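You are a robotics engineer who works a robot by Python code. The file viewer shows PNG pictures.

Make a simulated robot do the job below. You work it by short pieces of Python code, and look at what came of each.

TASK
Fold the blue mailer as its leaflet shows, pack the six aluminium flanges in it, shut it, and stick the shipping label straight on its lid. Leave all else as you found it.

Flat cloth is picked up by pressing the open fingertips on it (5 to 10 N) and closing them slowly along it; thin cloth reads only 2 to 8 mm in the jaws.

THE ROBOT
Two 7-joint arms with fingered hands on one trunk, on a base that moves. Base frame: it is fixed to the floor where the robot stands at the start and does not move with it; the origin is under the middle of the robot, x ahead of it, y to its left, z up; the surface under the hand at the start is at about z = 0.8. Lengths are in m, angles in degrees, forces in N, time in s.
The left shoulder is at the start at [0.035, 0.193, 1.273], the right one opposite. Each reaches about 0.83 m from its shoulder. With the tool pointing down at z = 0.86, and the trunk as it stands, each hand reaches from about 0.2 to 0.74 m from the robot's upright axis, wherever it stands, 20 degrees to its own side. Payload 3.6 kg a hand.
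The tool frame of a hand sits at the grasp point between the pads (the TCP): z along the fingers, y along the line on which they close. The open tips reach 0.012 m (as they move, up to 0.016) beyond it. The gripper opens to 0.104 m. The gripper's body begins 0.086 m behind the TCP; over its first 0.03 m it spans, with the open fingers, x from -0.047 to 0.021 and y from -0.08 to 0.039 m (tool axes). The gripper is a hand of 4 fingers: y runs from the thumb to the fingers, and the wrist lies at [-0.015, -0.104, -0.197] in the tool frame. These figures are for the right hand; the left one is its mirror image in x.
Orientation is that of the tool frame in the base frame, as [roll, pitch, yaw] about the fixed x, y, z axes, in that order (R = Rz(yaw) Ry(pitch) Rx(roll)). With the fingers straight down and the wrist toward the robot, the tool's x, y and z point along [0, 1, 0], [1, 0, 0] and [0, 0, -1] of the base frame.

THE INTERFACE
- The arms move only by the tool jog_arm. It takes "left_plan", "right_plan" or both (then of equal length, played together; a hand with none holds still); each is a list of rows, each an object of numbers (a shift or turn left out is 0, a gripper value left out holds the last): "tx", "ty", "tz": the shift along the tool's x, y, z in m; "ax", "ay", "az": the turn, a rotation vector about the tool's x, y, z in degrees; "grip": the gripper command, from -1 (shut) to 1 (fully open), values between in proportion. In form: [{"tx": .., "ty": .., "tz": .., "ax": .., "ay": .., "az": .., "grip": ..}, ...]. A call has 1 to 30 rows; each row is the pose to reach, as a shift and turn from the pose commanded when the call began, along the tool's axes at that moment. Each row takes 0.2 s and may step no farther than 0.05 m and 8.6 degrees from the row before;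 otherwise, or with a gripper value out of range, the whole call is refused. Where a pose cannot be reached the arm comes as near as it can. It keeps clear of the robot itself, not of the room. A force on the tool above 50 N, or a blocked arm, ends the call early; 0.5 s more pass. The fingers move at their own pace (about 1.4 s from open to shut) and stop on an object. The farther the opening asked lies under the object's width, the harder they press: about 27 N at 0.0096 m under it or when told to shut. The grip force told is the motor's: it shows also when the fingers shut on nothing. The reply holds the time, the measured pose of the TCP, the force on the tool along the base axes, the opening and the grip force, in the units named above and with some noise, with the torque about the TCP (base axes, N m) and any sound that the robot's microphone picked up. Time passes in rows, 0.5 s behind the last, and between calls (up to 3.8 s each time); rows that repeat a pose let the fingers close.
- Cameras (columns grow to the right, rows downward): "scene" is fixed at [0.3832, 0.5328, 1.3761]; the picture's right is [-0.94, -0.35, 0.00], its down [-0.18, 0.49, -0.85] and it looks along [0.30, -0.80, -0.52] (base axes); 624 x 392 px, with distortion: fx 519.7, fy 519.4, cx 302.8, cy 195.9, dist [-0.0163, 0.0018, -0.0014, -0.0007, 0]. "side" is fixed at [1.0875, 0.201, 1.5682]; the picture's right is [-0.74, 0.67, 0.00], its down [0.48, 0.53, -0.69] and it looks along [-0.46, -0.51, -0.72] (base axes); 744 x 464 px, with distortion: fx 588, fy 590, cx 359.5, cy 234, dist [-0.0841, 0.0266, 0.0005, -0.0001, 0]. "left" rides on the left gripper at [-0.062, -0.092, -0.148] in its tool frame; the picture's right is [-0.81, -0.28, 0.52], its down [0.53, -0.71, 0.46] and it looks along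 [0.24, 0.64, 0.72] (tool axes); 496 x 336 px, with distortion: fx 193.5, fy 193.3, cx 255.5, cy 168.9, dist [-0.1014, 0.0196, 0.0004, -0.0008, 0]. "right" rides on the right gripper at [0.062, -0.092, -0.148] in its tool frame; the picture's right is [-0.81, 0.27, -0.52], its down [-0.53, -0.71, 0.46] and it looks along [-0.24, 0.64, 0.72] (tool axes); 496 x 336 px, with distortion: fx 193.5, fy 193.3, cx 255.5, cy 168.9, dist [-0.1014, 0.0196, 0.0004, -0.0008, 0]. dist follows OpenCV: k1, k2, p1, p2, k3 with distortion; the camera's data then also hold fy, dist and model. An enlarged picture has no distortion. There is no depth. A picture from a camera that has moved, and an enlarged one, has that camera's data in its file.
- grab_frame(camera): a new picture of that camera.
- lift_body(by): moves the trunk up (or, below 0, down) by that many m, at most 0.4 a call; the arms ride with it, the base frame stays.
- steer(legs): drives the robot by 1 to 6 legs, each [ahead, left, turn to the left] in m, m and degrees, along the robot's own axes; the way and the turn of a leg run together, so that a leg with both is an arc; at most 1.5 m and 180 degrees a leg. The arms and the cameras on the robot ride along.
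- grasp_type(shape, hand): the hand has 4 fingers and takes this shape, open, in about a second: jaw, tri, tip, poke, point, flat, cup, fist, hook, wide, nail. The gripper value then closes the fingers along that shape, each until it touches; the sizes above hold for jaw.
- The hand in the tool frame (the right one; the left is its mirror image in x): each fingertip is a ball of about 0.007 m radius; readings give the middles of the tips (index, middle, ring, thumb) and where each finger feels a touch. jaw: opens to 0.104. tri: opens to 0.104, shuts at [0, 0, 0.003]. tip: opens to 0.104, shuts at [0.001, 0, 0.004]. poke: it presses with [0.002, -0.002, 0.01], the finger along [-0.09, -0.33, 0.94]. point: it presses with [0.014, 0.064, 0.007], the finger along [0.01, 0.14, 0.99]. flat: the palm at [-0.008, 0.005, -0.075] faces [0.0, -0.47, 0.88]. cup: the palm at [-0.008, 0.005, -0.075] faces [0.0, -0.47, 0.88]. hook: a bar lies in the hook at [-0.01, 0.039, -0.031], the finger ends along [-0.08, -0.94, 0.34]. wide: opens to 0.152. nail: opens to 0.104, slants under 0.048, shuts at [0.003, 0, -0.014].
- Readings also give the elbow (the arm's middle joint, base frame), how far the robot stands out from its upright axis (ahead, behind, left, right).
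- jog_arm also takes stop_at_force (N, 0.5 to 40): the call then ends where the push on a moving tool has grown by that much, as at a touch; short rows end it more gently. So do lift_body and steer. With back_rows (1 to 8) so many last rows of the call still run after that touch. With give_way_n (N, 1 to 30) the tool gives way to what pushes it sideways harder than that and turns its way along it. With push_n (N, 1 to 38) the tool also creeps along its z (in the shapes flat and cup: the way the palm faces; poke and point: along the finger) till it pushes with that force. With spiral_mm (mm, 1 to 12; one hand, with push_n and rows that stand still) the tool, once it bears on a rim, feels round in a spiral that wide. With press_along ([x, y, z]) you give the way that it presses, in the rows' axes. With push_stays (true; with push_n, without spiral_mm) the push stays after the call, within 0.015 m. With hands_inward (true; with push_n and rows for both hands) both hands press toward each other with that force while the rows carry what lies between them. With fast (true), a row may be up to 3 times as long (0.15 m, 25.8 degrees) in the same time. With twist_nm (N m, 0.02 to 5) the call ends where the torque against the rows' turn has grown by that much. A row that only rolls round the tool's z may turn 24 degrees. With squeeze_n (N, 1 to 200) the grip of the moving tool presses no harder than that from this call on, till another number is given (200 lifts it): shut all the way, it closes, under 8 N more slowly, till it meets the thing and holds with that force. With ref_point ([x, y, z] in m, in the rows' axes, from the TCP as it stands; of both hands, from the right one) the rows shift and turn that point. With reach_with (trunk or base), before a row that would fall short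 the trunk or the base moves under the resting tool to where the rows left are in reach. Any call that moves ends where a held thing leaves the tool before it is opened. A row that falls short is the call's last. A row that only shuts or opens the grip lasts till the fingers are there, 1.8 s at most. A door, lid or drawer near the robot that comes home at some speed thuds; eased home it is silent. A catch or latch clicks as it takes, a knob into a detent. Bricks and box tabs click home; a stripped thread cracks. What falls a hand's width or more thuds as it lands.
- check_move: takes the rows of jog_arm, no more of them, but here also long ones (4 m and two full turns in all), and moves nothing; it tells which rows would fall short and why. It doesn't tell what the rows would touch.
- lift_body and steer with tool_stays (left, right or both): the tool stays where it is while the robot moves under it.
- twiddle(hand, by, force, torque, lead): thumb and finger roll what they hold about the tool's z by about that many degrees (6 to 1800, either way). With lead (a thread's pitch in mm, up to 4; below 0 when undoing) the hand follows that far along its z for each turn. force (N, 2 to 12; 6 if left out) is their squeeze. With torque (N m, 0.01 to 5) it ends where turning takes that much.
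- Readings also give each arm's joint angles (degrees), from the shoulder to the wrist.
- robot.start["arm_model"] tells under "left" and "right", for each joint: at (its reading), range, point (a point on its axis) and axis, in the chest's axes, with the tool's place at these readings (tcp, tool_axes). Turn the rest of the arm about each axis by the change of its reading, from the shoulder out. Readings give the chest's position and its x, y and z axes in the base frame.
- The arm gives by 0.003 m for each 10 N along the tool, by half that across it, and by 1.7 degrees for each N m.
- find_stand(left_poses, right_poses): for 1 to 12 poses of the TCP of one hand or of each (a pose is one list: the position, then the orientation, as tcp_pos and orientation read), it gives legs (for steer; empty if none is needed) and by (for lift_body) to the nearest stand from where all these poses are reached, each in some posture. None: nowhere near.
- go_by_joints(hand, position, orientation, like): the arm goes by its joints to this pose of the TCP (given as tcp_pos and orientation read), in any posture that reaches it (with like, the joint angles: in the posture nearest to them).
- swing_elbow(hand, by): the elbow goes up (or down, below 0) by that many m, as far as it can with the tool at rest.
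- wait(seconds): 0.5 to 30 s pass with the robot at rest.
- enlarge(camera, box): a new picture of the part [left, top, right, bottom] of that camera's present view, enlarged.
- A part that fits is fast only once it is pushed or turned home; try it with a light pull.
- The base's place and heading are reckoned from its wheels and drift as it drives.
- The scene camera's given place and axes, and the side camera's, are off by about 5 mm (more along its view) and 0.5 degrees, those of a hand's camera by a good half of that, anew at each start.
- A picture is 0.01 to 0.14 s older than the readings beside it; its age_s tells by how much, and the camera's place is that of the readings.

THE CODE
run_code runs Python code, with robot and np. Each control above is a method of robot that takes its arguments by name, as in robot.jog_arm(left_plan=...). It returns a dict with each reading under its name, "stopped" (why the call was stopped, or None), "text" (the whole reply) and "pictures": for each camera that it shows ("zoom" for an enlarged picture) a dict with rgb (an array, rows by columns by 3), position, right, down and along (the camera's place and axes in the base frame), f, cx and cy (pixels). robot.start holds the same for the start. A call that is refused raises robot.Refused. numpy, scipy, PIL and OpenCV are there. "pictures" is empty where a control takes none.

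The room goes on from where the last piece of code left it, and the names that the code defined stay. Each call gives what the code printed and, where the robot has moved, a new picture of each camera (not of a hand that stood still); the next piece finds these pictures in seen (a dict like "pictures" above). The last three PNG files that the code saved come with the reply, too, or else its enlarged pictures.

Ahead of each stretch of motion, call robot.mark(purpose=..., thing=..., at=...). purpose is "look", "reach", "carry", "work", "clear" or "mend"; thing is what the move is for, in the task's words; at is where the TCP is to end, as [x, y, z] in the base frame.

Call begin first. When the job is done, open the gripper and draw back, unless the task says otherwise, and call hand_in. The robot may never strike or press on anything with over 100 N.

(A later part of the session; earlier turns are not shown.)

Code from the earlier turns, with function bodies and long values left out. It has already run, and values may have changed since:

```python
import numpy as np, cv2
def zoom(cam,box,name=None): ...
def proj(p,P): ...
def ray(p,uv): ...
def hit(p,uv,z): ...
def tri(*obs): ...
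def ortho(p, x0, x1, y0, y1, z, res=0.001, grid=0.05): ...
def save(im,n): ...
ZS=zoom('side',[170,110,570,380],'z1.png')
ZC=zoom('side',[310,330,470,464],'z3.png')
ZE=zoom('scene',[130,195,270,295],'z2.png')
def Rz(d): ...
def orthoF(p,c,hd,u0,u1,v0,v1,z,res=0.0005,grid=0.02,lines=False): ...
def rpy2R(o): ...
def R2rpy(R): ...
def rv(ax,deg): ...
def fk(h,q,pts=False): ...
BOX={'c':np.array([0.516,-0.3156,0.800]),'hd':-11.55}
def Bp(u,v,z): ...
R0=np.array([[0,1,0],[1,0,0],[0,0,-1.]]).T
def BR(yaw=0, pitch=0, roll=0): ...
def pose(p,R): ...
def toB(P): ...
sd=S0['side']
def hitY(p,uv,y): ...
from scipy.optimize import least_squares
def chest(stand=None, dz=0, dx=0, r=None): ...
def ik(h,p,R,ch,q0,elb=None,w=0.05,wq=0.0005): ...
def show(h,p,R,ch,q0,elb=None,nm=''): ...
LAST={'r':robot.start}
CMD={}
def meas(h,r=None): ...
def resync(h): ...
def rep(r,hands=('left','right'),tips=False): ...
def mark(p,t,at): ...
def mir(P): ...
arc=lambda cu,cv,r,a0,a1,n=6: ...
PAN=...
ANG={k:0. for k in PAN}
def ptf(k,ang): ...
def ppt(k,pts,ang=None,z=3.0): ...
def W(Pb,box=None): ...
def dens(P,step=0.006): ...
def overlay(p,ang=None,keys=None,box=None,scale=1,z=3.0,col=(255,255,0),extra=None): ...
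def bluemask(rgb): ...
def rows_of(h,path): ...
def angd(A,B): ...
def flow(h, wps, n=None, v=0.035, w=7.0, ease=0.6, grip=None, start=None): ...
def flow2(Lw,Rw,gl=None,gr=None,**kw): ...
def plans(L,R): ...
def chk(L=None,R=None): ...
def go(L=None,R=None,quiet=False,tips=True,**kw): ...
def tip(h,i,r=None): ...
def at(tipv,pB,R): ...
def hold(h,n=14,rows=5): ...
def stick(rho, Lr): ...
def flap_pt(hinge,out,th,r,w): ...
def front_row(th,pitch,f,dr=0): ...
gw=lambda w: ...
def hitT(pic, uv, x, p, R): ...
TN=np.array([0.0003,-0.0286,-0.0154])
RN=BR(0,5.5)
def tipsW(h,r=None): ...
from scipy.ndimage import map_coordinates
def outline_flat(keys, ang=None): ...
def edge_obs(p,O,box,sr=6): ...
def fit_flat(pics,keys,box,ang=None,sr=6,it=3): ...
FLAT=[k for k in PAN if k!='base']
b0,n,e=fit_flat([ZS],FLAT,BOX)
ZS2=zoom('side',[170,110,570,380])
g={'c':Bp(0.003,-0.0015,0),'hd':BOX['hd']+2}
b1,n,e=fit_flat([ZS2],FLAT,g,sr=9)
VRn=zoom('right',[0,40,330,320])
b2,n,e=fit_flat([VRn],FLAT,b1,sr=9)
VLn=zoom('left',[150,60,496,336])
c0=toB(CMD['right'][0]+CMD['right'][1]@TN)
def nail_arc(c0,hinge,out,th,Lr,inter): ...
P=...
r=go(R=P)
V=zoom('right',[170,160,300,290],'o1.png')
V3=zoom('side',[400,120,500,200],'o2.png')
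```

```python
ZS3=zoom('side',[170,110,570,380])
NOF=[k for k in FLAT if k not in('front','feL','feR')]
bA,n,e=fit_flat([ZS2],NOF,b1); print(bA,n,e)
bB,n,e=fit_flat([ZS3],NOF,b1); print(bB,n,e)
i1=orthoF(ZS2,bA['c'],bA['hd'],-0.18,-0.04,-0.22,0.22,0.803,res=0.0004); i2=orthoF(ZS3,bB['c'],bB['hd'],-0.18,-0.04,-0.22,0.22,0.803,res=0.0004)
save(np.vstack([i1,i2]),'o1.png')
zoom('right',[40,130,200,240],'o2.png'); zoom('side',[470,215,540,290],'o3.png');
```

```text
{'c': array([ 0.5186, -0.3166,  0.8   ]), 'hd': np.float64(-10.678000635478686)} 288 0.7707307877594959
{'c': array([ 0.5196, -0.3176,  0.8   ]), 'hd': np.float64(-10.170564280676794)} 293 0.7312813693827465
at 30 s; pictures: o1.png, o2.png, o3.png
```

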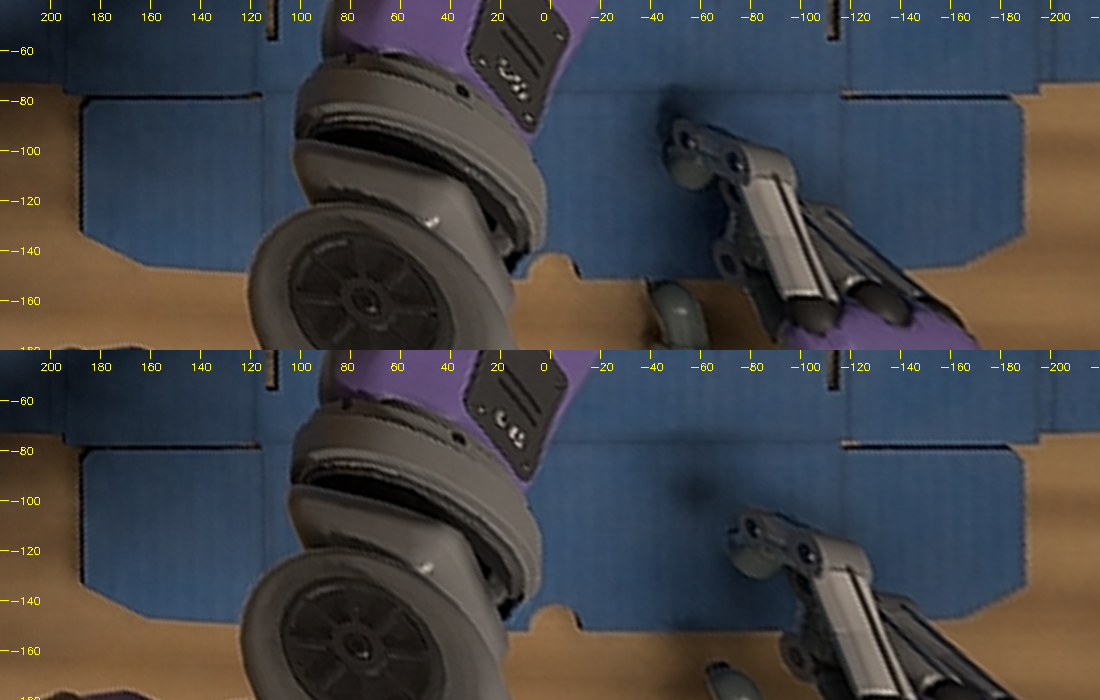

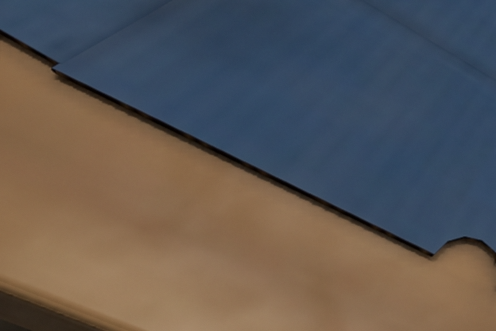

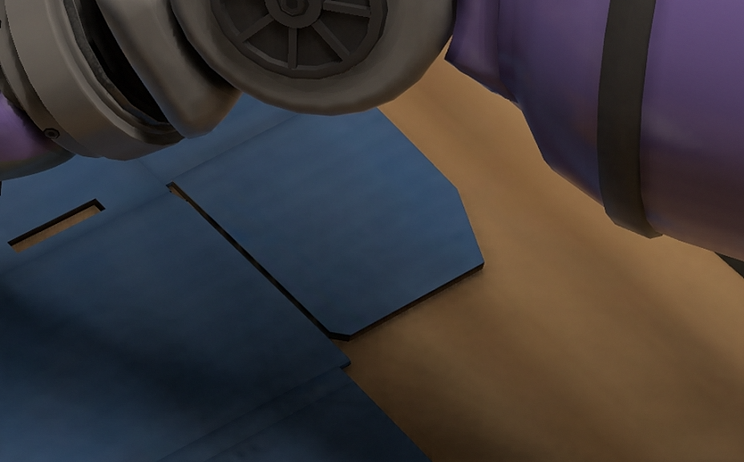

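```python
OFF_SIDE=np.array([0.0017,-0.0003,0])
BOX['c']=bB['c']+OFF_SIDE; BOX['hd']=bB['hd']
FIX={'c':BOX['c'].copy(),'hd':BOX['hd']}     # a frame that stays with the table
def toF(P): return (np.array(P)-FIX['c'])@Rz(FIX['hd'])
im=orthoF(sd,BOX['c']-OFF_SIDE,BOX['hd'],-0.26,-0.12,-0.42,0.5,0.800,res=0.0008)
Ve=zoom('right',[0,170,330,336])
im2=orthoF(Ve,BOX['c'],BOX['hd'],-0.26,-0.12,-0.42,0.5,0.800,res=0.0008)
save(np.vstack([im,im2]),'o1.png')
p,R=CMD['left']; du=Rz(BOX['hd'])@np.array([-1.,0,0])
chk(L=flow('left',[(p+du*0.146,R)],v=0.015))
zoom('scene',[420,260,520,392],'o2.png');
```

```text
CHECK: every row is in reach
left fingertips at the last pose, as now bent (base frame): [[0.427, -0.22, 0.801], [0.432, -0.205, 0.848], [0.444, -0.194, 0.856], [0.419, -0.214, 0.843]]
at 30 s; pictures: scene, side, o1.png, o2.png
```

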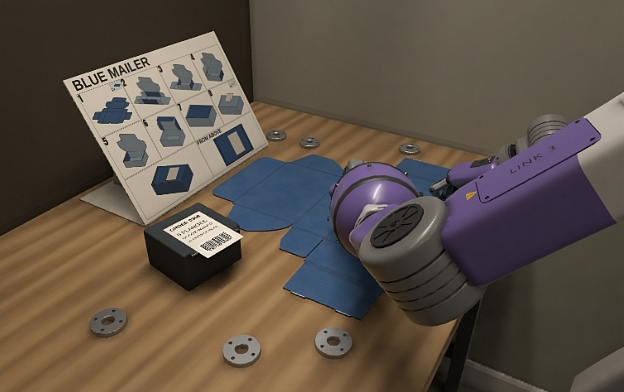

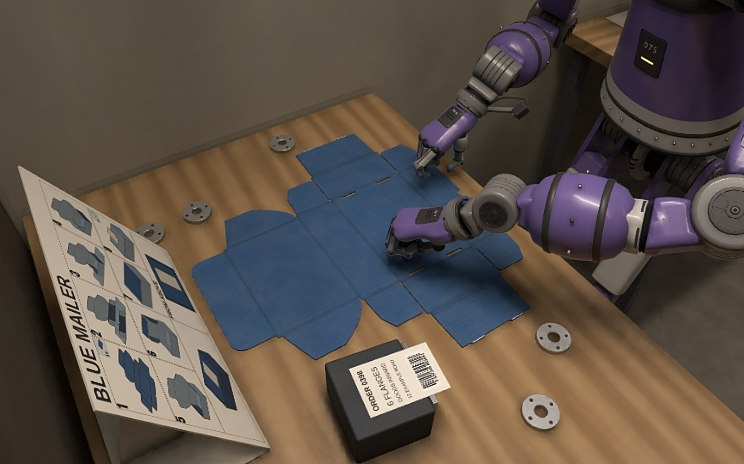

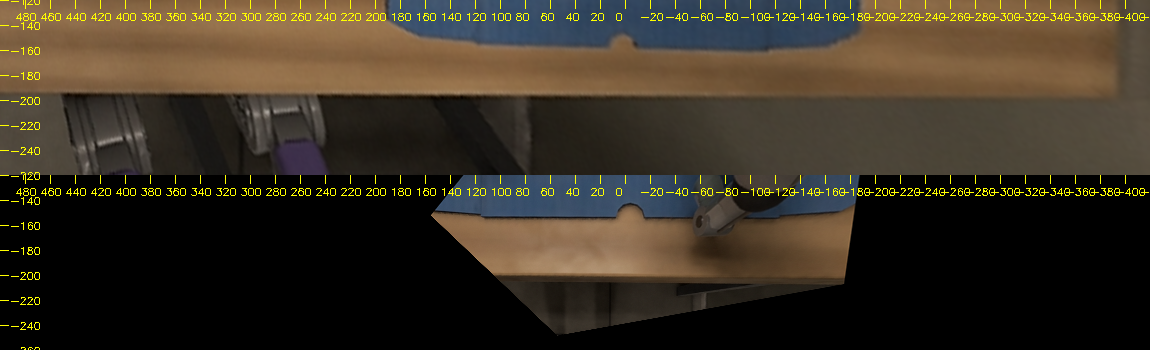

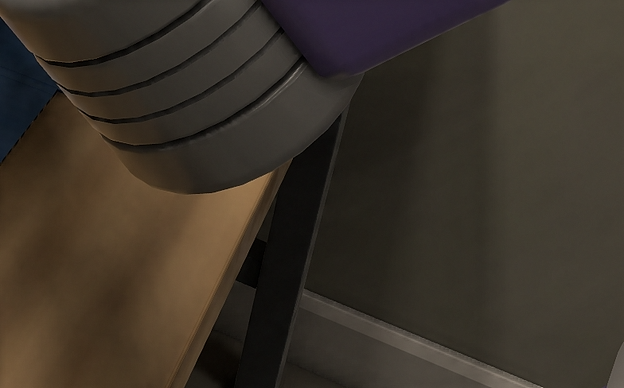

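```python
RF=BR(18,27)
w1=at(TN,(-0.205,-0.035,0.03),BR(10,20)); w2=at(TN,(-0.216,-0.03,0.008),BR(16,26)); w3=at(TN,(-0.2155,-0.03,-0.012),RF)
P=flow('right',[w1,w2,w3],v=0.018)
print(len(P)); chk(R=P)
q,ep,er,PP=ik('right',*w3,chest(r=LAST['r']),LAST['r']['right_joint angles']); print(q,toB(PP[3]),toB(PP[5]))
print([ (toB(p+R@TN)*1000).round(0).tolist() for p,R in [x[:2] for x in P]])
```

```text
7
CHECK: every row is in reach
right fingertips at the last pose, as now bent (base frame): [[0.355, -0.302, 0.812], [0.313, -0.317, 0.826], [0.309, -0.334, 0.832], [0.305, -0.309, 0.786]]
[-27.3353  22.8948 -12.5599 117.2167 -16.1538  -6.2391  24.95  ] [-0.598  -0.1796  0.2426] [-0.3535 -0.0909  0.1156]
[[-162.0, -44.0, 37.0], [-178.0, -42.0, 35.0], [-194.0, -38.0, 33.0], [-207.0, -34.0, 29.0], [-216.0, -30.0, 12.0], [-216.0, -30.0, -2.0], [-216.0, -30.0, -12.0]]
at 30 s; pictures: scene, side
```

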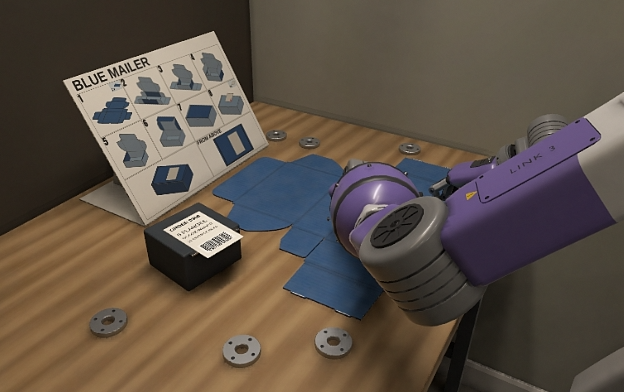

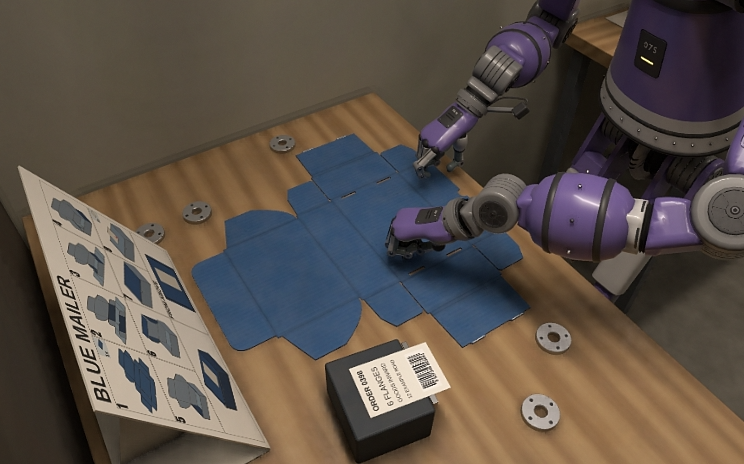

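```python
mark('reach','blue mailer (under the front wall)',w3[0])
r=go(R=P)
def drag(h,dB,n=12,v=0.012,stay=True):
    p,R=CMD[h]; P=flow(h,[(p+Rz(BOX['hd'])@np.array(dB),R)],v=v); d=R.T@np.array([0,0,-1.])
    mark('carry','blue mailer',P[-1][0])
    return go(**{'L' if h=='left' else 'R':P},push_n=n,push_stays=stay,press_along=[float(x) for x in d])
r=drag('left',(-0.076,0,0),n=12); rep(r,['right'],True)
def refit(guess,keys,sr=9,box=[170,110,600,380]):
    Z=zoom('side',box); g=dict(c=guess['c']-OFF_SIDE,hd=guess['hd'])
    b,n,e=fit_flat([Z],keys,g,ANG,sr=sr); b2=dict(c=b['c']+OFF_SIDE,hd=b['hd'])
    print('fit: in FIX',(toF(b2['c'])*1000).round(1),'hd',round(b2['hd']-FIX['hd'],2),n,round(e,2)); return Z,b,b2
Z,bs,b2=refit(dict(c=Bp(-0.074,0,0),hd=BOX['hd']),NOF)
save(overlay(Z,box=bs,scale=1.5),'o1.png'); zoom('right',[100,120,330,300],'o2.png');
```

```text
t 31.7 stopped: None
  right tcpB [-183.4  -19.2  -15.2] F [-0.6 -0.5  0.6] w 0.0413 ff 0.1 elbowB [-0.594 -0.179  0.242] q [-27  23 -13 117 -24  -6  33]
    tipsB [[-166.7, -12.7, 10.2], [-204.9, -35.5, 25.0], [-206.2, -52.9, 30.7], [-214.6, -28.9, -14.2]]
   | left_touch: [[-0.0052, 0.0, 0.0098], -, -, -]
   | right joints allow a turn about the tool's z of: [20.0, -100.0]
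t 33.6 stopped: None
  left tcpB [-35.4  80.3  11.8] F [ 3.9  0.6 12.8] w 0.0 ff 0.1 elbowB [-0.235  0.446  0.244] q [ 51  31 -74 101  24 -40  25]
    tipsB [[-43.2, 82.7, 11.7], [-35.5, 94.5, 57.9], [-25.4, 107.4, 64.5], [-46.5, 83.6, 51.5]]
   | left_touch: [[-0.0077, -0.0063, 0.0082], -, -, -]
   | left joints allow a turn about the tool's z of: [30.0, -110.0]
t 33.6 stopped: None
  right tcpB [-182.9  -19.1  -14.9] F [ 0.4 -0.1  0.2] w 0.0413 ff 0.1 elbowB [-0.594 -0.179  0.242] q [-27  23 -13 117 -24  -6  33]
    tipsB [[-166.1, -12.5, 10.5], [-204.3, -35.3, 25.4], [-205.6, -52.6, 31.1], [-214.2, -28.7, -13.8]]
   | left_touch: [[-0.0077, -0.0063, 0.0082], -, -, -]
   | left joints allow a turn about the tool's z of: [30.0, -110.0]
fit: in FIX [-70.   -0.4   0. ] hd 0.01 49 1.18
at 34 s; pictures: scene, right, left, side, o1.png, o2.png
```

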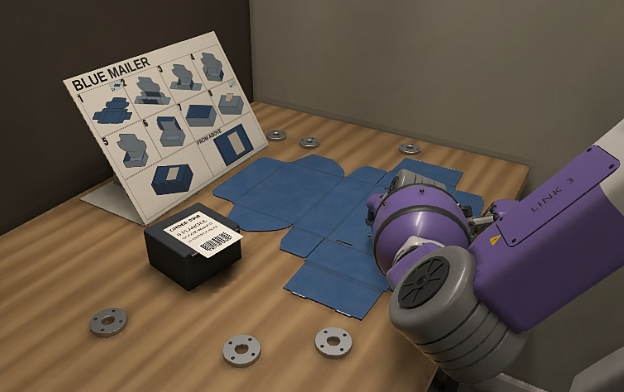

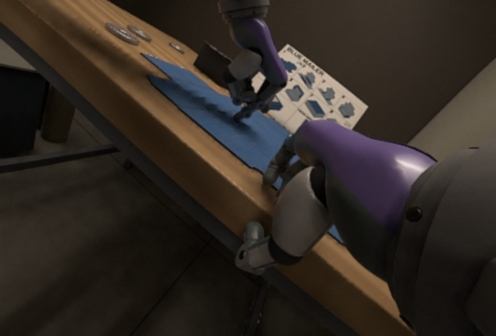

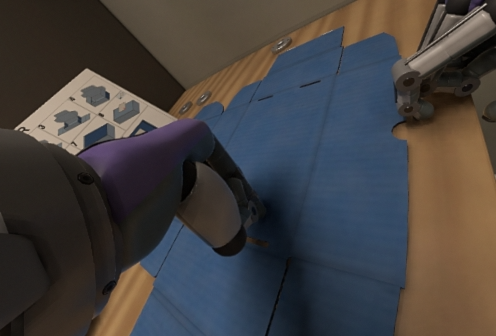

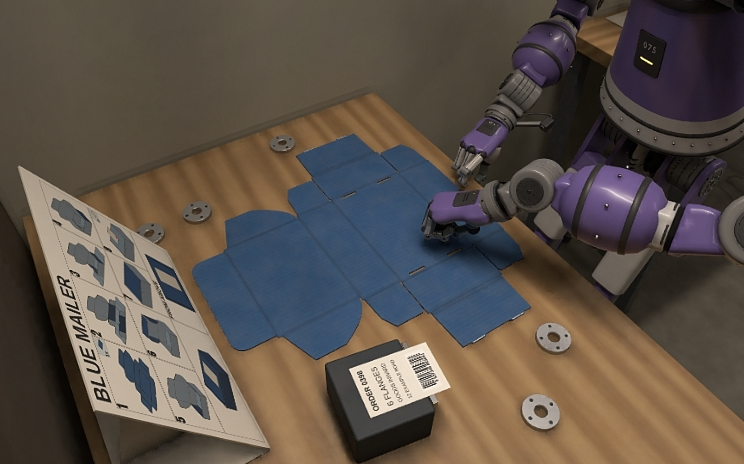

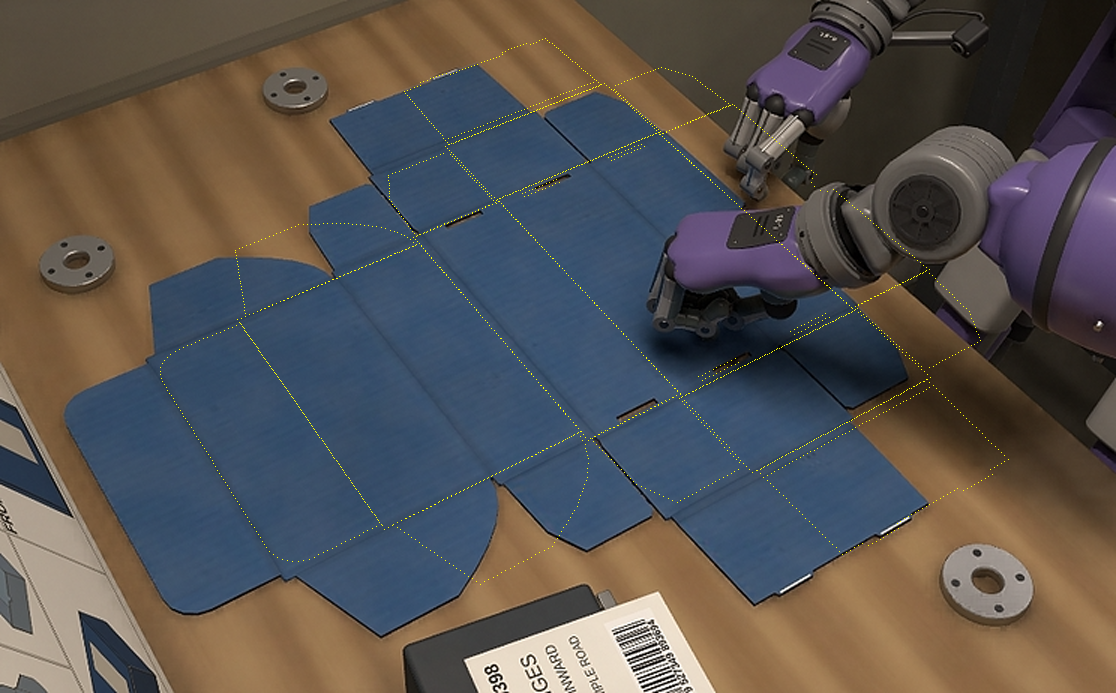

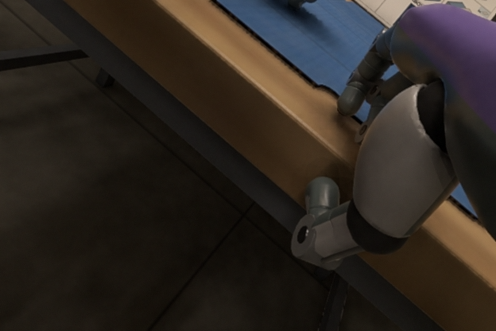

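```python
RLw=BR(-60,0)
mark('mend','blue mailer (press it with the pads)',Bp(0.025,0.095,0.0))
p,R=meas('left'); CMD['left']=(p,R)
go(L=flow('left',[(p+np.array([0,0,0.018]),R)],n=2),quiet=True)
r=robot.grasp_type(shape='wide',hand='left'); rep(r,['left']); print(r['left_fingertips'])
pr,Rr_=CMD['right']
L,R=flow2([(Bp(0.022,0.095,0.008),RLw)],[(pr+np.array([0,0,0.003]),Rr_)],v=0.02)
chk(L,R); r=go(L,R); print(r['left_fingertips'])
```

```text
t 35.4 stopped: None
  left tcpB [-37.6  82.6  23. ] F [-0.4  0.   0.5] w 0.1439 ff 0.1 elbowB [-0.232  0.454  0.248] q [ 52  32 -74 103  25 -43  25]
[[-0.0037, 0.0808, -0.0119], [0.0112, 0.0809, -0.0124], [0.0282, 0.0797, -0.0136], [-0.0001, -0.08, -0.0098]]
CHECK: every row is in reach
left fingertips at the last pose, as now bent (base frame): [[0.58, -0.304, 0.812], [0.595, -0.3, 0.812], [0.611, -0.293, 0.814], [0.53, -0.15, 0.813]]
right fingertips at the last pose, as now bent (base frame): [[0.355, -0.302, 0.815], [0.313, -0.317, 0.829], [0.309, -0.334, 0.835], [0.305, -0.309, 0.789]]
t 37.2 stopped: None
  left tcpB [19.2 95.6  0.5] F [0.3 0.2 0.5] w 0.1523 ff 0.0 elbowB [-0.178  0.421  0.286] q [ 66  26 -82  83  55 -40   1]
    tipsB [[55.8, 22.2, 13.4], [70.5, 29.4, 13.3], [85.4, 38.0, 16.1], [-22.8, 168.5, 17.8]]
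  right tcpB [-182.4  -20.2  -10.3] F [-0.2  0.6 -0.3] w 0.0413 ff 0.0 elbowB [-0.597 -0.182  0.243] q [-27  24 -13 118 -24  -6  34]
    tipsB [[-165.6, -13.6, 15.1], [-203.8, -36.4, 30.0], [-205.1, -53.7, 35.7], [-213.7, -29.8, -9.2]]
   | left joints allow a turn about the tool's z of: [70.0, -150.0]
   | right joints allow a turn about the tool's z of: [20.0, -60.0]
[[-0.0052, 0.0817, -0.0142], [0.0112, 0.0828, -0.0142], [0.0283, 0.0828, -0.0171], [0.0001, -0.0843, -0.016]]
at 37 s; pictures: scene, right, left, side
```

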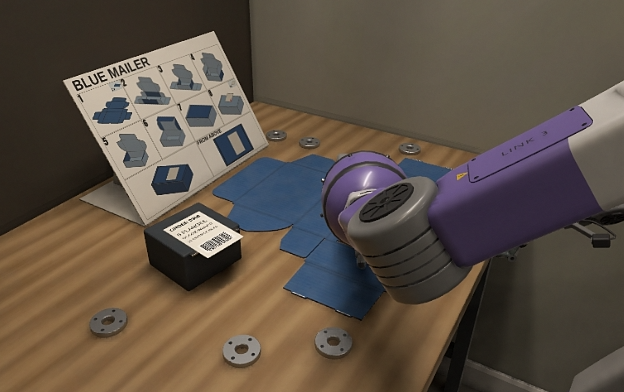

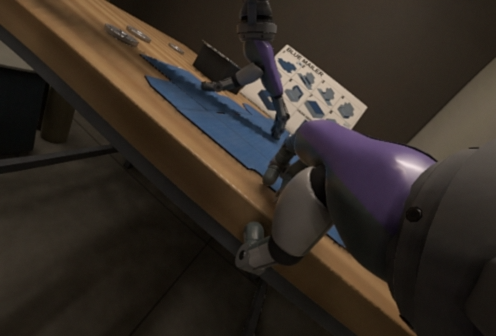

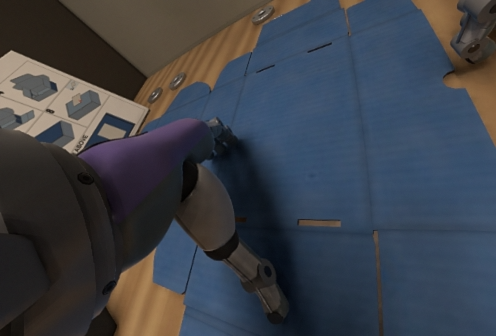

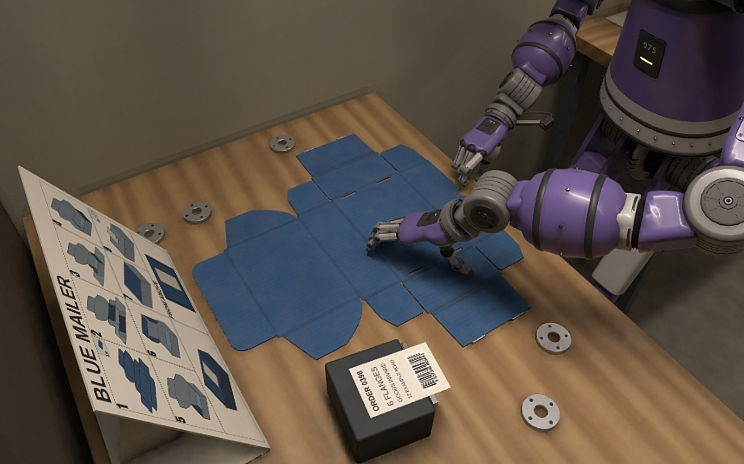

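```python
_go=go
def go(L=None,R=None,**kw):
    r=_go(L,R,**kw)
    for h,P in (('left',L),('right',R)):
        if P and np.linalg.norm(r[h+'_contact_force'])<1.6 and not (h+'_touch') in r:
            pm,Rm=meas(h,r)
            if np.linalg.norm(pm-CMD[h][0])>0.003 or angd(Rm,CMD[h][1])>1.0: CMD[h]=(pm,Rm); print('   (resync',h,')')
    return r
resync('left')
RLw=BR(-60,0.7)
mark('reach','blue mailer',Bp(0.02,0.095,-0.006))
r=go(L=flow('left',[(Bp(0.019,0.095,-0.0045),RLw)],n=2),quiet=True)
r=hold('left',9,rows=3)
r=drag('left',(-0.076,0,0),n=9,v=0.012); rep(r,['right'],True)
Z,bs,b2=refit(dict(c=Bp(-0.072,0,0),hd=BOX['hd']),NOF)
save(overlay(Z,box=bs,scale=1.5),'o1.png'); zoom('right',[100,120,330,300],'o2.png');
```

```text
t 39.2 stopped: None
  left tcpB [19.  95.8 -6.4] F [-2.7  0.5  9.7] w 0.1523 ff 0.1 elbowB [-0.175  0.421  0.281] q [ 65  26 -82  82  55 -37   0]
    tipsB [[55.4, 22.7, 8.9], [69.9, 29.0, 8.7], [84.9, 38.6, 11.8], [-22.5, 168.5, 7.6]]
   | left_mean force: [-1.45, 1.14, 7.75]
   | left_touch: [-, [0.0097, 0.0878, -0.0072], -, [0.0001, -0.084, -0.0089]]
   | right_mean force: [0.0, 0.18, 0.45]
   | left joints allow a turn about the tool's z of: [70.0, -140.0]
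t 41.0 stopped: None
  left tcpB [-55.4  95.   -5.3] F [ 3.7 -0.1 10.4] w 0.1523 ff 0.1 elbowB [-0.216  0.449  0.261] q [ 56  32 -80  99  38 -42  13]
    tipsB [[-19.5, 21.7, 10.5], [-4.7, 28.1, 10.9], [10.1, 37.4, 13.4], [-97.5, 166.4, 9.4]]
   | left_touch: [-, [0.0093, 0.0865, -0.0077], -, [-0.0011, -0.0832, -0.0104]]
   | left joints allow a turn about the tool's z of: [170.0, -150.0]
t 41.0 stopped: None
  right tcpB [-184.5  -20.8  -10.3] F [-0.3 -0.6 -0.2] w 0.0413 ff 0.1 elbowB [-0.599 -0.183  0.243] q [-28  24 -13 118 -24  -6  33]
    tipsB [[-167.6, -14.3, 15.1], [-205.8, -37.1, 30.0], [-207.1, -54.4, 35.7], [-215.7, -30.5, -9.2]]
   | left_touch: [-, [0.0093, 0.0865, -0.0077], -, [-0.0011, -0.0832, -0.0104]]
   | left joints allow a turn about the tool's z of: [170.0, -150.0]
fit: in FIX [-66.    1.3   0. ] hd 0.07 35 1.44
at 41 s; pictures: scene, left, side, o1.png, o2.png
```

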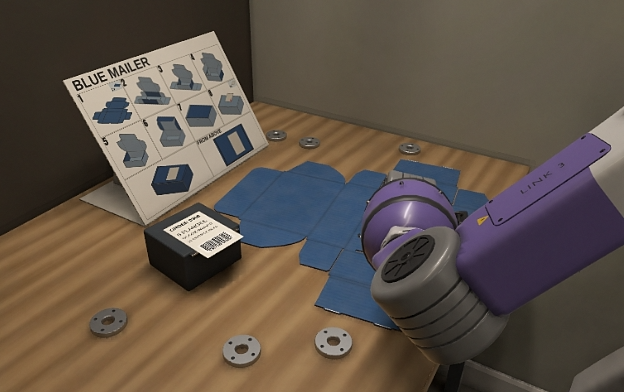

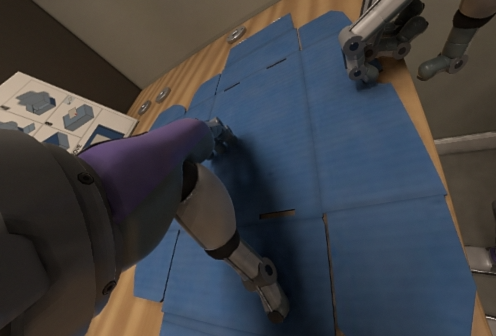

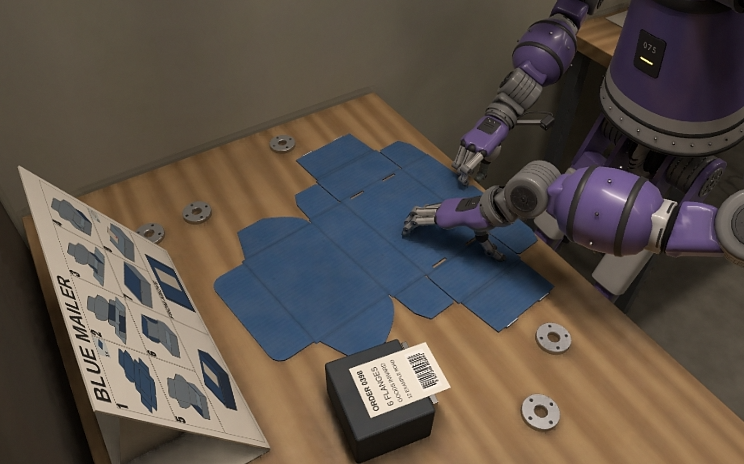

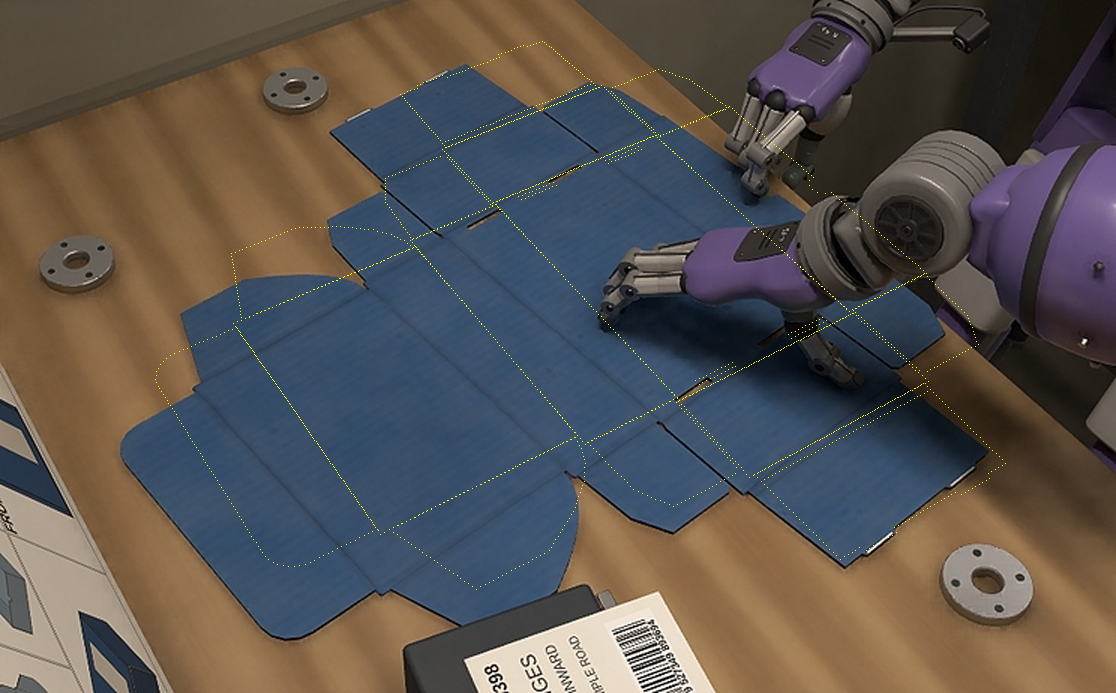

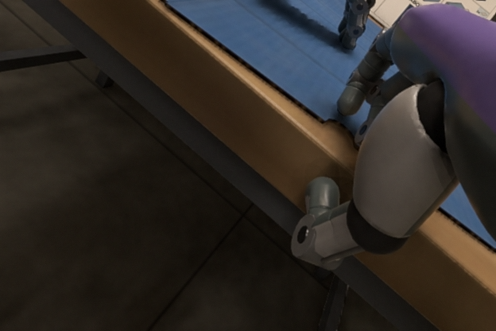

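```python
def fit_pts(obs,box,ang,free_ang=(),free_box=True,verbose=True,tie=None):
    # obs: (pic,panel,(u,v[,z]),pixel); side-camera pictures get the known offset
    def unpack(x):
        bx=dict(box); a=dict(ang); i=0
        if free_box: bx={'c':box['c']+np.array([x[0],x[1],0])/1000,'hd':box['hd']+x[2]}; i=3
        for k in free_ang: a[k]=ang[k]+x[i]; i+=1
        if tie: tie(a)
        return bx,a
    def res(x):
        bx,a=unpack(x); e=[]
        for p,k,q,uv in obs:
            P=W(ppt(k,[q],a),bx)[0]; d=ray(p,uv); v=P-p['position']; e.append((v-d*(v@d))*1000)
        return np.concatenate(e+[0.01*np.array(x)])
    s=least_squares(res,np.zeros((3 if free_box else 0)+len(free_ang)))
    bx,a=unpack(s.x)
    if verbose: print('box in FIX',(toF(bx['c'])*1000).round(1),'hd',round(bx['hd']-FIX['hd'],2),{k:round(a[k],1) for k in free_ang},'res',np.linalg.norm(s.fun[:3*len(obs)].reshape(-1,3),axis=1).round(1))
    return bx,a
_zoom=zoom
CAMOFF={'side':OFF_SIDE,'scene':np.zeros(3)}
def zoom(cam,box,name=None):
    p=dict(_zoom(cam,box,name)); p['cam']=cam
    if cam in CAMOFF: p['position']=p['position']+CAMOFF[cam]
    return p
def refit(guess,keys,sr=9,box=[170,110,600,380]):
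    Z=zoom('side',box); b,n,e=fit_flat([Z],keys,guess,ANG,sr=sr)
    print('fit: in FIX',(toF(b['c'])*1000).round(1),'hd',round(b['hd']-FIX['hd'],2),n,round(e,2)); return Z,b
Z=zoom('side',[170,110,600,380])
s=1/1.5
g,_=fit_pts([(Z,'inL',(71,274.5),(846*s,565*s)),(Z,'inL',(-71,274.5),(988*s,450*s)),(Z,'inR',(71,-274.5),(330*s,130*s)),(Z,'inR',(-71,-274.5),(467*s,65*s))],BOX,ANG)
Z,b=refit(g,NOF); BOX.update(b)
im=orthoF(Z,FIX['c'],FIX['hd'],-0.22,0.42,-0.36,0.42,0.803,res=0.0007,grid=0.05); save(im,'o1.png')
# dispenser corners
for nm,a_,b_ in [('top far-right',(152,117),(307,30)),('top far-left',(255,378),(94,140)),('top near-left',(524,270),(252,240)),('top near-right',(397,32),(465,112))]:
    X,e=tri((ZC,a_),(ZE,b_)); print(nm,(toF(X)*1000).round(0),np.round(e,4))
print('wing L',(toF(W(ppt('wingL',[(220,174),(273,174)])))*1000).round(0))
zoom('scene',[150,170,330,290],'o2.png');
```

```text
box in FIX [-29.4   0.8   0. ] hd 7.54 {} res [0.6 1.3 0.3 2.1]
fit: in FIX [-28.9   2.    0. ] hd 7.59 265 0.51
top far-right [281. 228.  78.] [0.0018 0.0018]
top far-left [303. 342.  77.] [0.0012 0.0012]
top near-left [196. 360.  79.] [0.0007 0.0007]
top near-right [176. 247.  80.] [0.0022 0.0022]
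wing L [[166. 204.   3.]
 [219. 211.   3.]]
at 41 s; pictures: o1.png, o2.png
```

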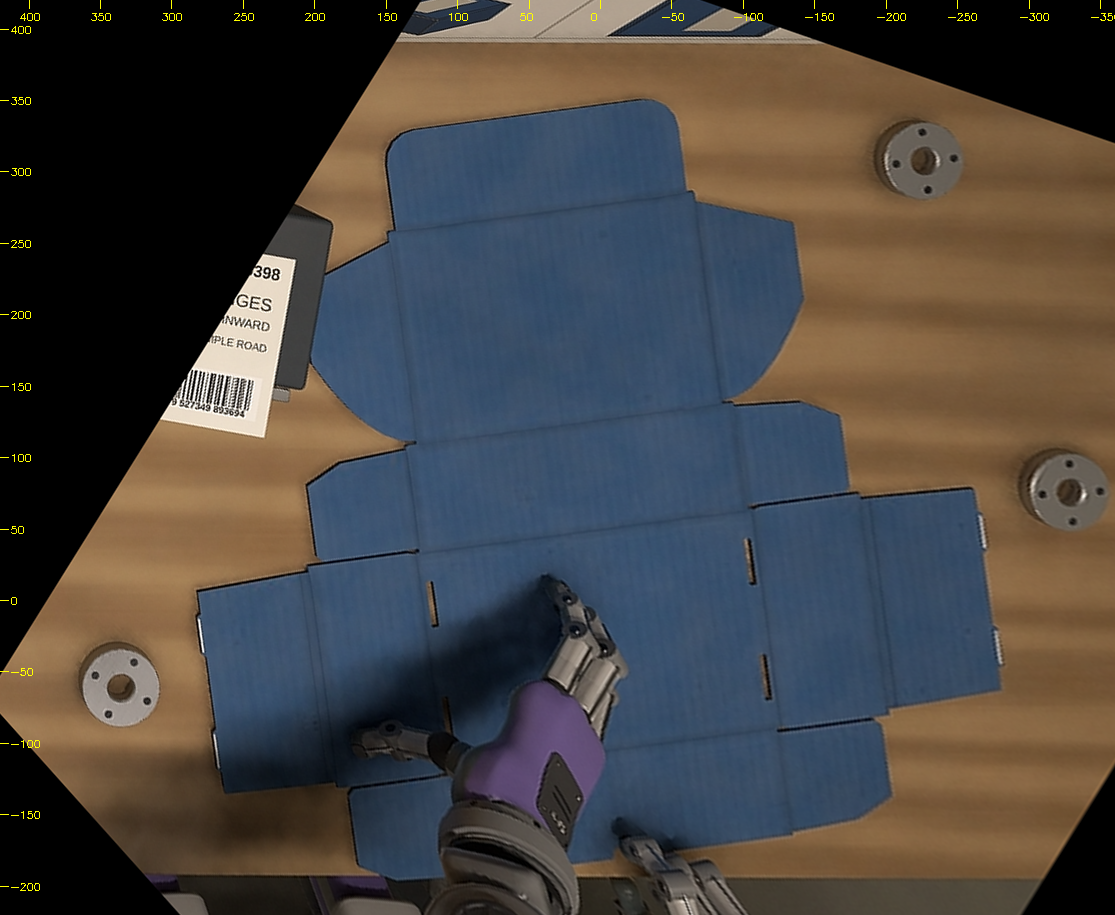

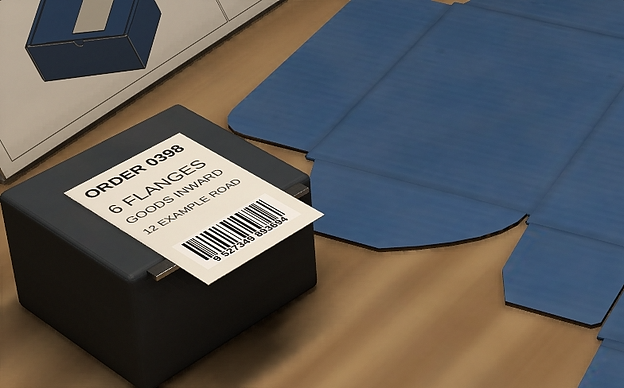

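```python
def Fp(u,v,z): return FIX['c']+Rz(FIX['hd'])@np.array([u,v,z])
def FR(yaw=0,pitch=0,roll=0): return Rz(FIX['hd']+yaw)@R0@rv([1,0,0],-pitch)@rv([0,1,0],roll)
def atF(tipv,pF,R): return (Fp(*pF)-R@np.array(tipv),R)
IN={'right':np.array([0.0011,0.0277,-0.0142]),'left':np.array([-0.0011,0.0277,-0.0142])}
def repF(r=None,hands=('left','right')):
    r=r or LAST['r']
    for h in hands: print('  ',h,'tipsF',(toF(tipsW(h,r))*1000).round(1).tolist(),'cmd-meas',((CMD[h][0]-meas(h,r)[0])@Rz(FIX['hd'])*1000).round(1))
mark('mend','blue mailer (side flaps, rear edges)',Fp(0.0,0.238,0.02))
p,R=meas('left'); CMD['left']=(p,R); pr,Rr_=CMD['right']
L,R_=flow2([(p+np.array([0,0,0.04]),R)],[(pr+np.array([0,0,0.045]),Rr_)],v=0.025)
go(L,R_,quiet=True)
r=robot.grasp_type(shape='nail',hand='left'); LAST['r']=r; resync('left')
RPl=FR(0,-4.5); RPr=FR(0,-4.5)
Lw=[atF(IN['left'],(0.034,0.240,0.035),RPl),atF(IN['left'],(0.034,0.240,0.016),RPl)]
Rw=[atF(IN['right'],(0.085,-0.23,0.04),RPr),atF(IN['right'],(0.097,-0.236,0.016),RPr)]
L,R_=flow2(Lw,Rw,gl=gw(0.042),gr=gw(0.042)); chk(L,R_)
r=go(L,R_,tips=False); repF(); print(r['left_fingertips'],r['stands out'])
```

```text
(resync left )
CHECK: every row is in reach
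left fingertips at the last pose, as now bent (base frame): [[0.626, -0.091, 0.798], [0.572, -0.072, 0.851], [0.571, -0.055, 0.858], [0.509, -0.071, 0.808]]
right fingertips at the last pose, as now bent (base frame): [[0.575, -0.568, 0.818], [0.544, -0.573, 0.853], [0.539, -0.588, 0.861], [0.519, -0.558, 0.823]]
t 45.5 stopped: None
  left tcpB [ 65.7 234.1   5.2] F [0.8 0.  0.5] w 0.0411 ff 0.0 elbowB [-0.165  0.506  0.246] q [ 46  38 -61 103  15 -70  62]
  right tcpB [  65.  -248.6    5.6] F [-0.   0.6 -0.3] w 0.0413 ff 0.1 elbowB [-0.305 -0.25   0.277] q [ 42  47 -37  77  44 -47  17]
   | left joints allow a turn about the tool's z of: [170.0, -80.0]
   | right joints allow a turn about the tool's z of: [110.0, -60.0]
   left tipsF [[33.8, 240.1, 16.7], [5.5, 251.8, 52.6], [3.4, 267.2, 61.5], [-22.5, 241.4, 22.5]] cmd-meas [-0.1 -1.7 -1.2]
   right tipsF [[97.0, -234.8, 17.8], [67.8, -244.7, 53.2], [65.1, -260.8, 61.5], [41.1, -235.3, 23.5]] cmd-meas [-0.1 -1.3 -1.6]
[[-0.0027, 0.0275, -0.0136], [0.0092, -0.0034, -0.0472], [0.0247, -0.0062, -0.0559], [-0.0013, -0.0291, -0.0152]] [0.594, 0.26, 0.438, 0.485]
at 45 s; pictures: scene, right, left, side
```

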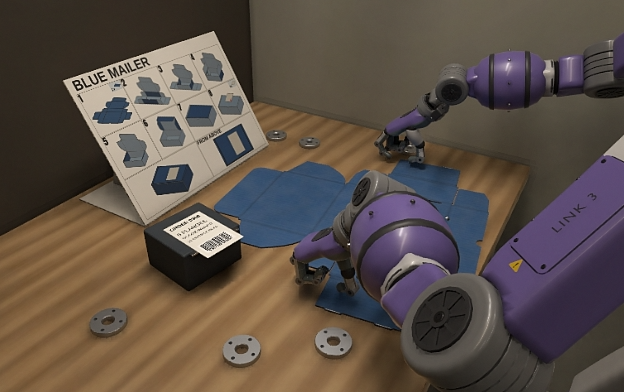

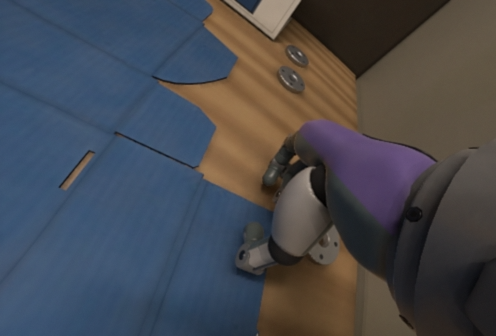

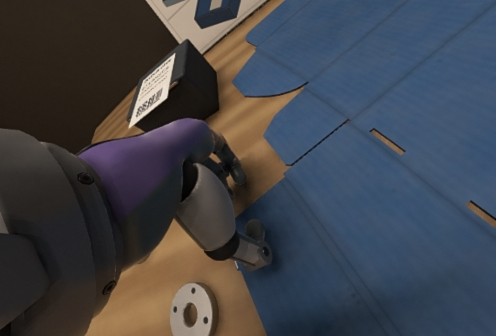

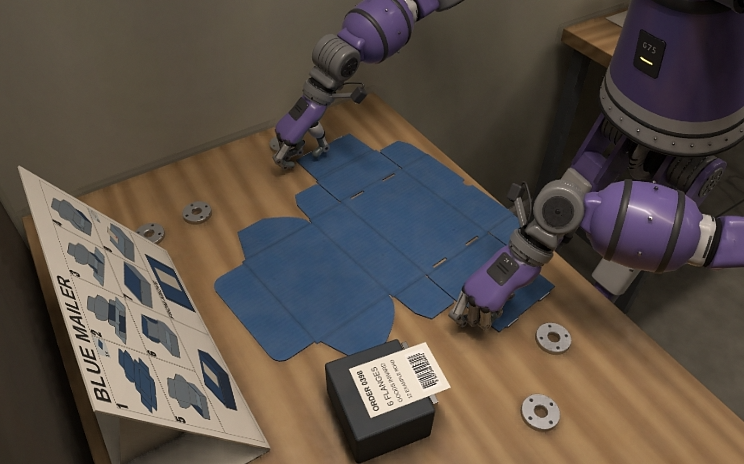

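```python
mark('reach','blue mailer (side flaps, rear edges)',atF(IN['left'],(0.028,0.24,0.007),RPl)[0])
L,R_=flow2([atF(IN['left'],(0.028,0.240,0.0068),RPl)],[atF(IN['right'],(0.091,-0.236,0.0062),RPr)],v=0.006)
r=go(L,R_,tips=False); repF()
uE=-0.152+0.0725+0.0073
pl,pr=CMD['left'][0],CMD['right'][0]
tl=toF(tipsW('left')[0]); tr=toF(tipsW('right')[0])
dl=Rz(FIX['hd'])@np.array([uE-tl[0],0.002,0]); dr=Rz(FIX['hd'])@np.array([uE-tr[0],0.004,0])
L,R_=flow2([(pl+dl,CMD['left'][1])],[(pr+dr,CMD['right'][1])],v=0.011); print(len(L)); chk(L,R_)
mark('carry','blue mailer',L[-1][0])
r=go(L,R_,push_n=2.5,tips=False); repF()
Z,b=refit(dict(c=Fp(-0.152,0.008,0),hd=FIX['hd']),NOF,sr=12)
save(overlay(Z,box=b,scale=1.5),'o1.png')
```

```text
t 46.5 stopped: None
  left tcpB [ 60.2 233.5  -4.3] F [ 0.  -0.2  1.5] w 0.0414 ff 0.1 elbowB [-0.17   0.507  0.242] q [ 44  37 -61 103  13 -68  63]
  right tcpB [  58.8 -250.4   -5.3] F [-0.1  0.2 -0.8] w 0.0413 ff 0.0 elbowB [-0.312 -0.254  0.278] q [ 41  47 -37  77  44 -46  17]
   | left_touch: [[-0.0054, 0.0236, -0.0063], -, -, -]
   | left joints allow a turn about the tool's z of: [170.0, -160.0]
   | right joints allow a turn about the tool's z of: [110.0, -60.0]
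   left tipsF [[28.5, 238.7, 7.2], [0.1, 250.4, 43.1], [-2.1, 265.9, 52.0], [-27.9, 240.0, 13.0]] cmd-meas [-0.8 -0.3 -0.9]
   right tipsF [[91.0, -237.5, 7.0], [61.7, -247.3, 42.2], [58.9, -263.4, 50.5], [35.1, -237.8, 12.6]] cmd-meas [-0.2  1.3 -0.5]
17
CHECK: every row is in reach
left fingertips at the last pose, as now bent (base frame): [[0.493, -0.067, 0.807], [0.466, -0.051, 0.842], [0.467, -0.035, 0.852], [0.437, -0.056, 0.812]]
right fingertips at the last pose, as now bent (base frame): [[0.41, -0.534, 0.806], [0.379, -0.538, 0.841], [0.373, -0.554, 0.85], [0.354, -0.524, 0.811]]
t 50.4 stopped: None
  left tcpB [-37.7 248.7  -3.7] F [0.5 0.2 4.7] w 0.0427 ff 0.1 elbowB [-0.223  0.544  0.239] q [ 32  44 -62 120   2 -74  71]
  right tcpB [-100.1 -224.3   -4.3] F [0.7 0.  2.9] w 0.0416 ff 0.1 elbowB [-0.442 -0.295  0.335] q [  4  67 -24 109  27 -38  45]
   | left_touch: [[-0.0039, 0.025, -0.0063], -, -, -]
   | right_touch: [[0.0035, 0.0235, -0.0071], -, -, -]
   | left joints allow a turn about the tool's z of: [250.0, -80.0]
   | right joints allow a turn about the tool's z of: [230.0, -20.0]
   left tipsF [[-69.5, 242.2, 8.6], [-99.2, 252.7, 43.6], [-101.4, 268.2, 52.5], [-127.1, 242.3, 13.5]] cmd-meas [-0.1 -0.  -1.4]
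   right tipsF [[-69.9, -232.6, 8.0], [-99.3, -242.4, 43.3], [-102.0, -258.5, 51.5], [-125.8, -232.9, 13.6]] cmd-meas [-0.1 -0.  -0.9]
fit: in FIX [-147.1    9.     0. ] hd -0.06 220 0.71
at 50 s; pictures: scene, right, left, side, o1.png
```

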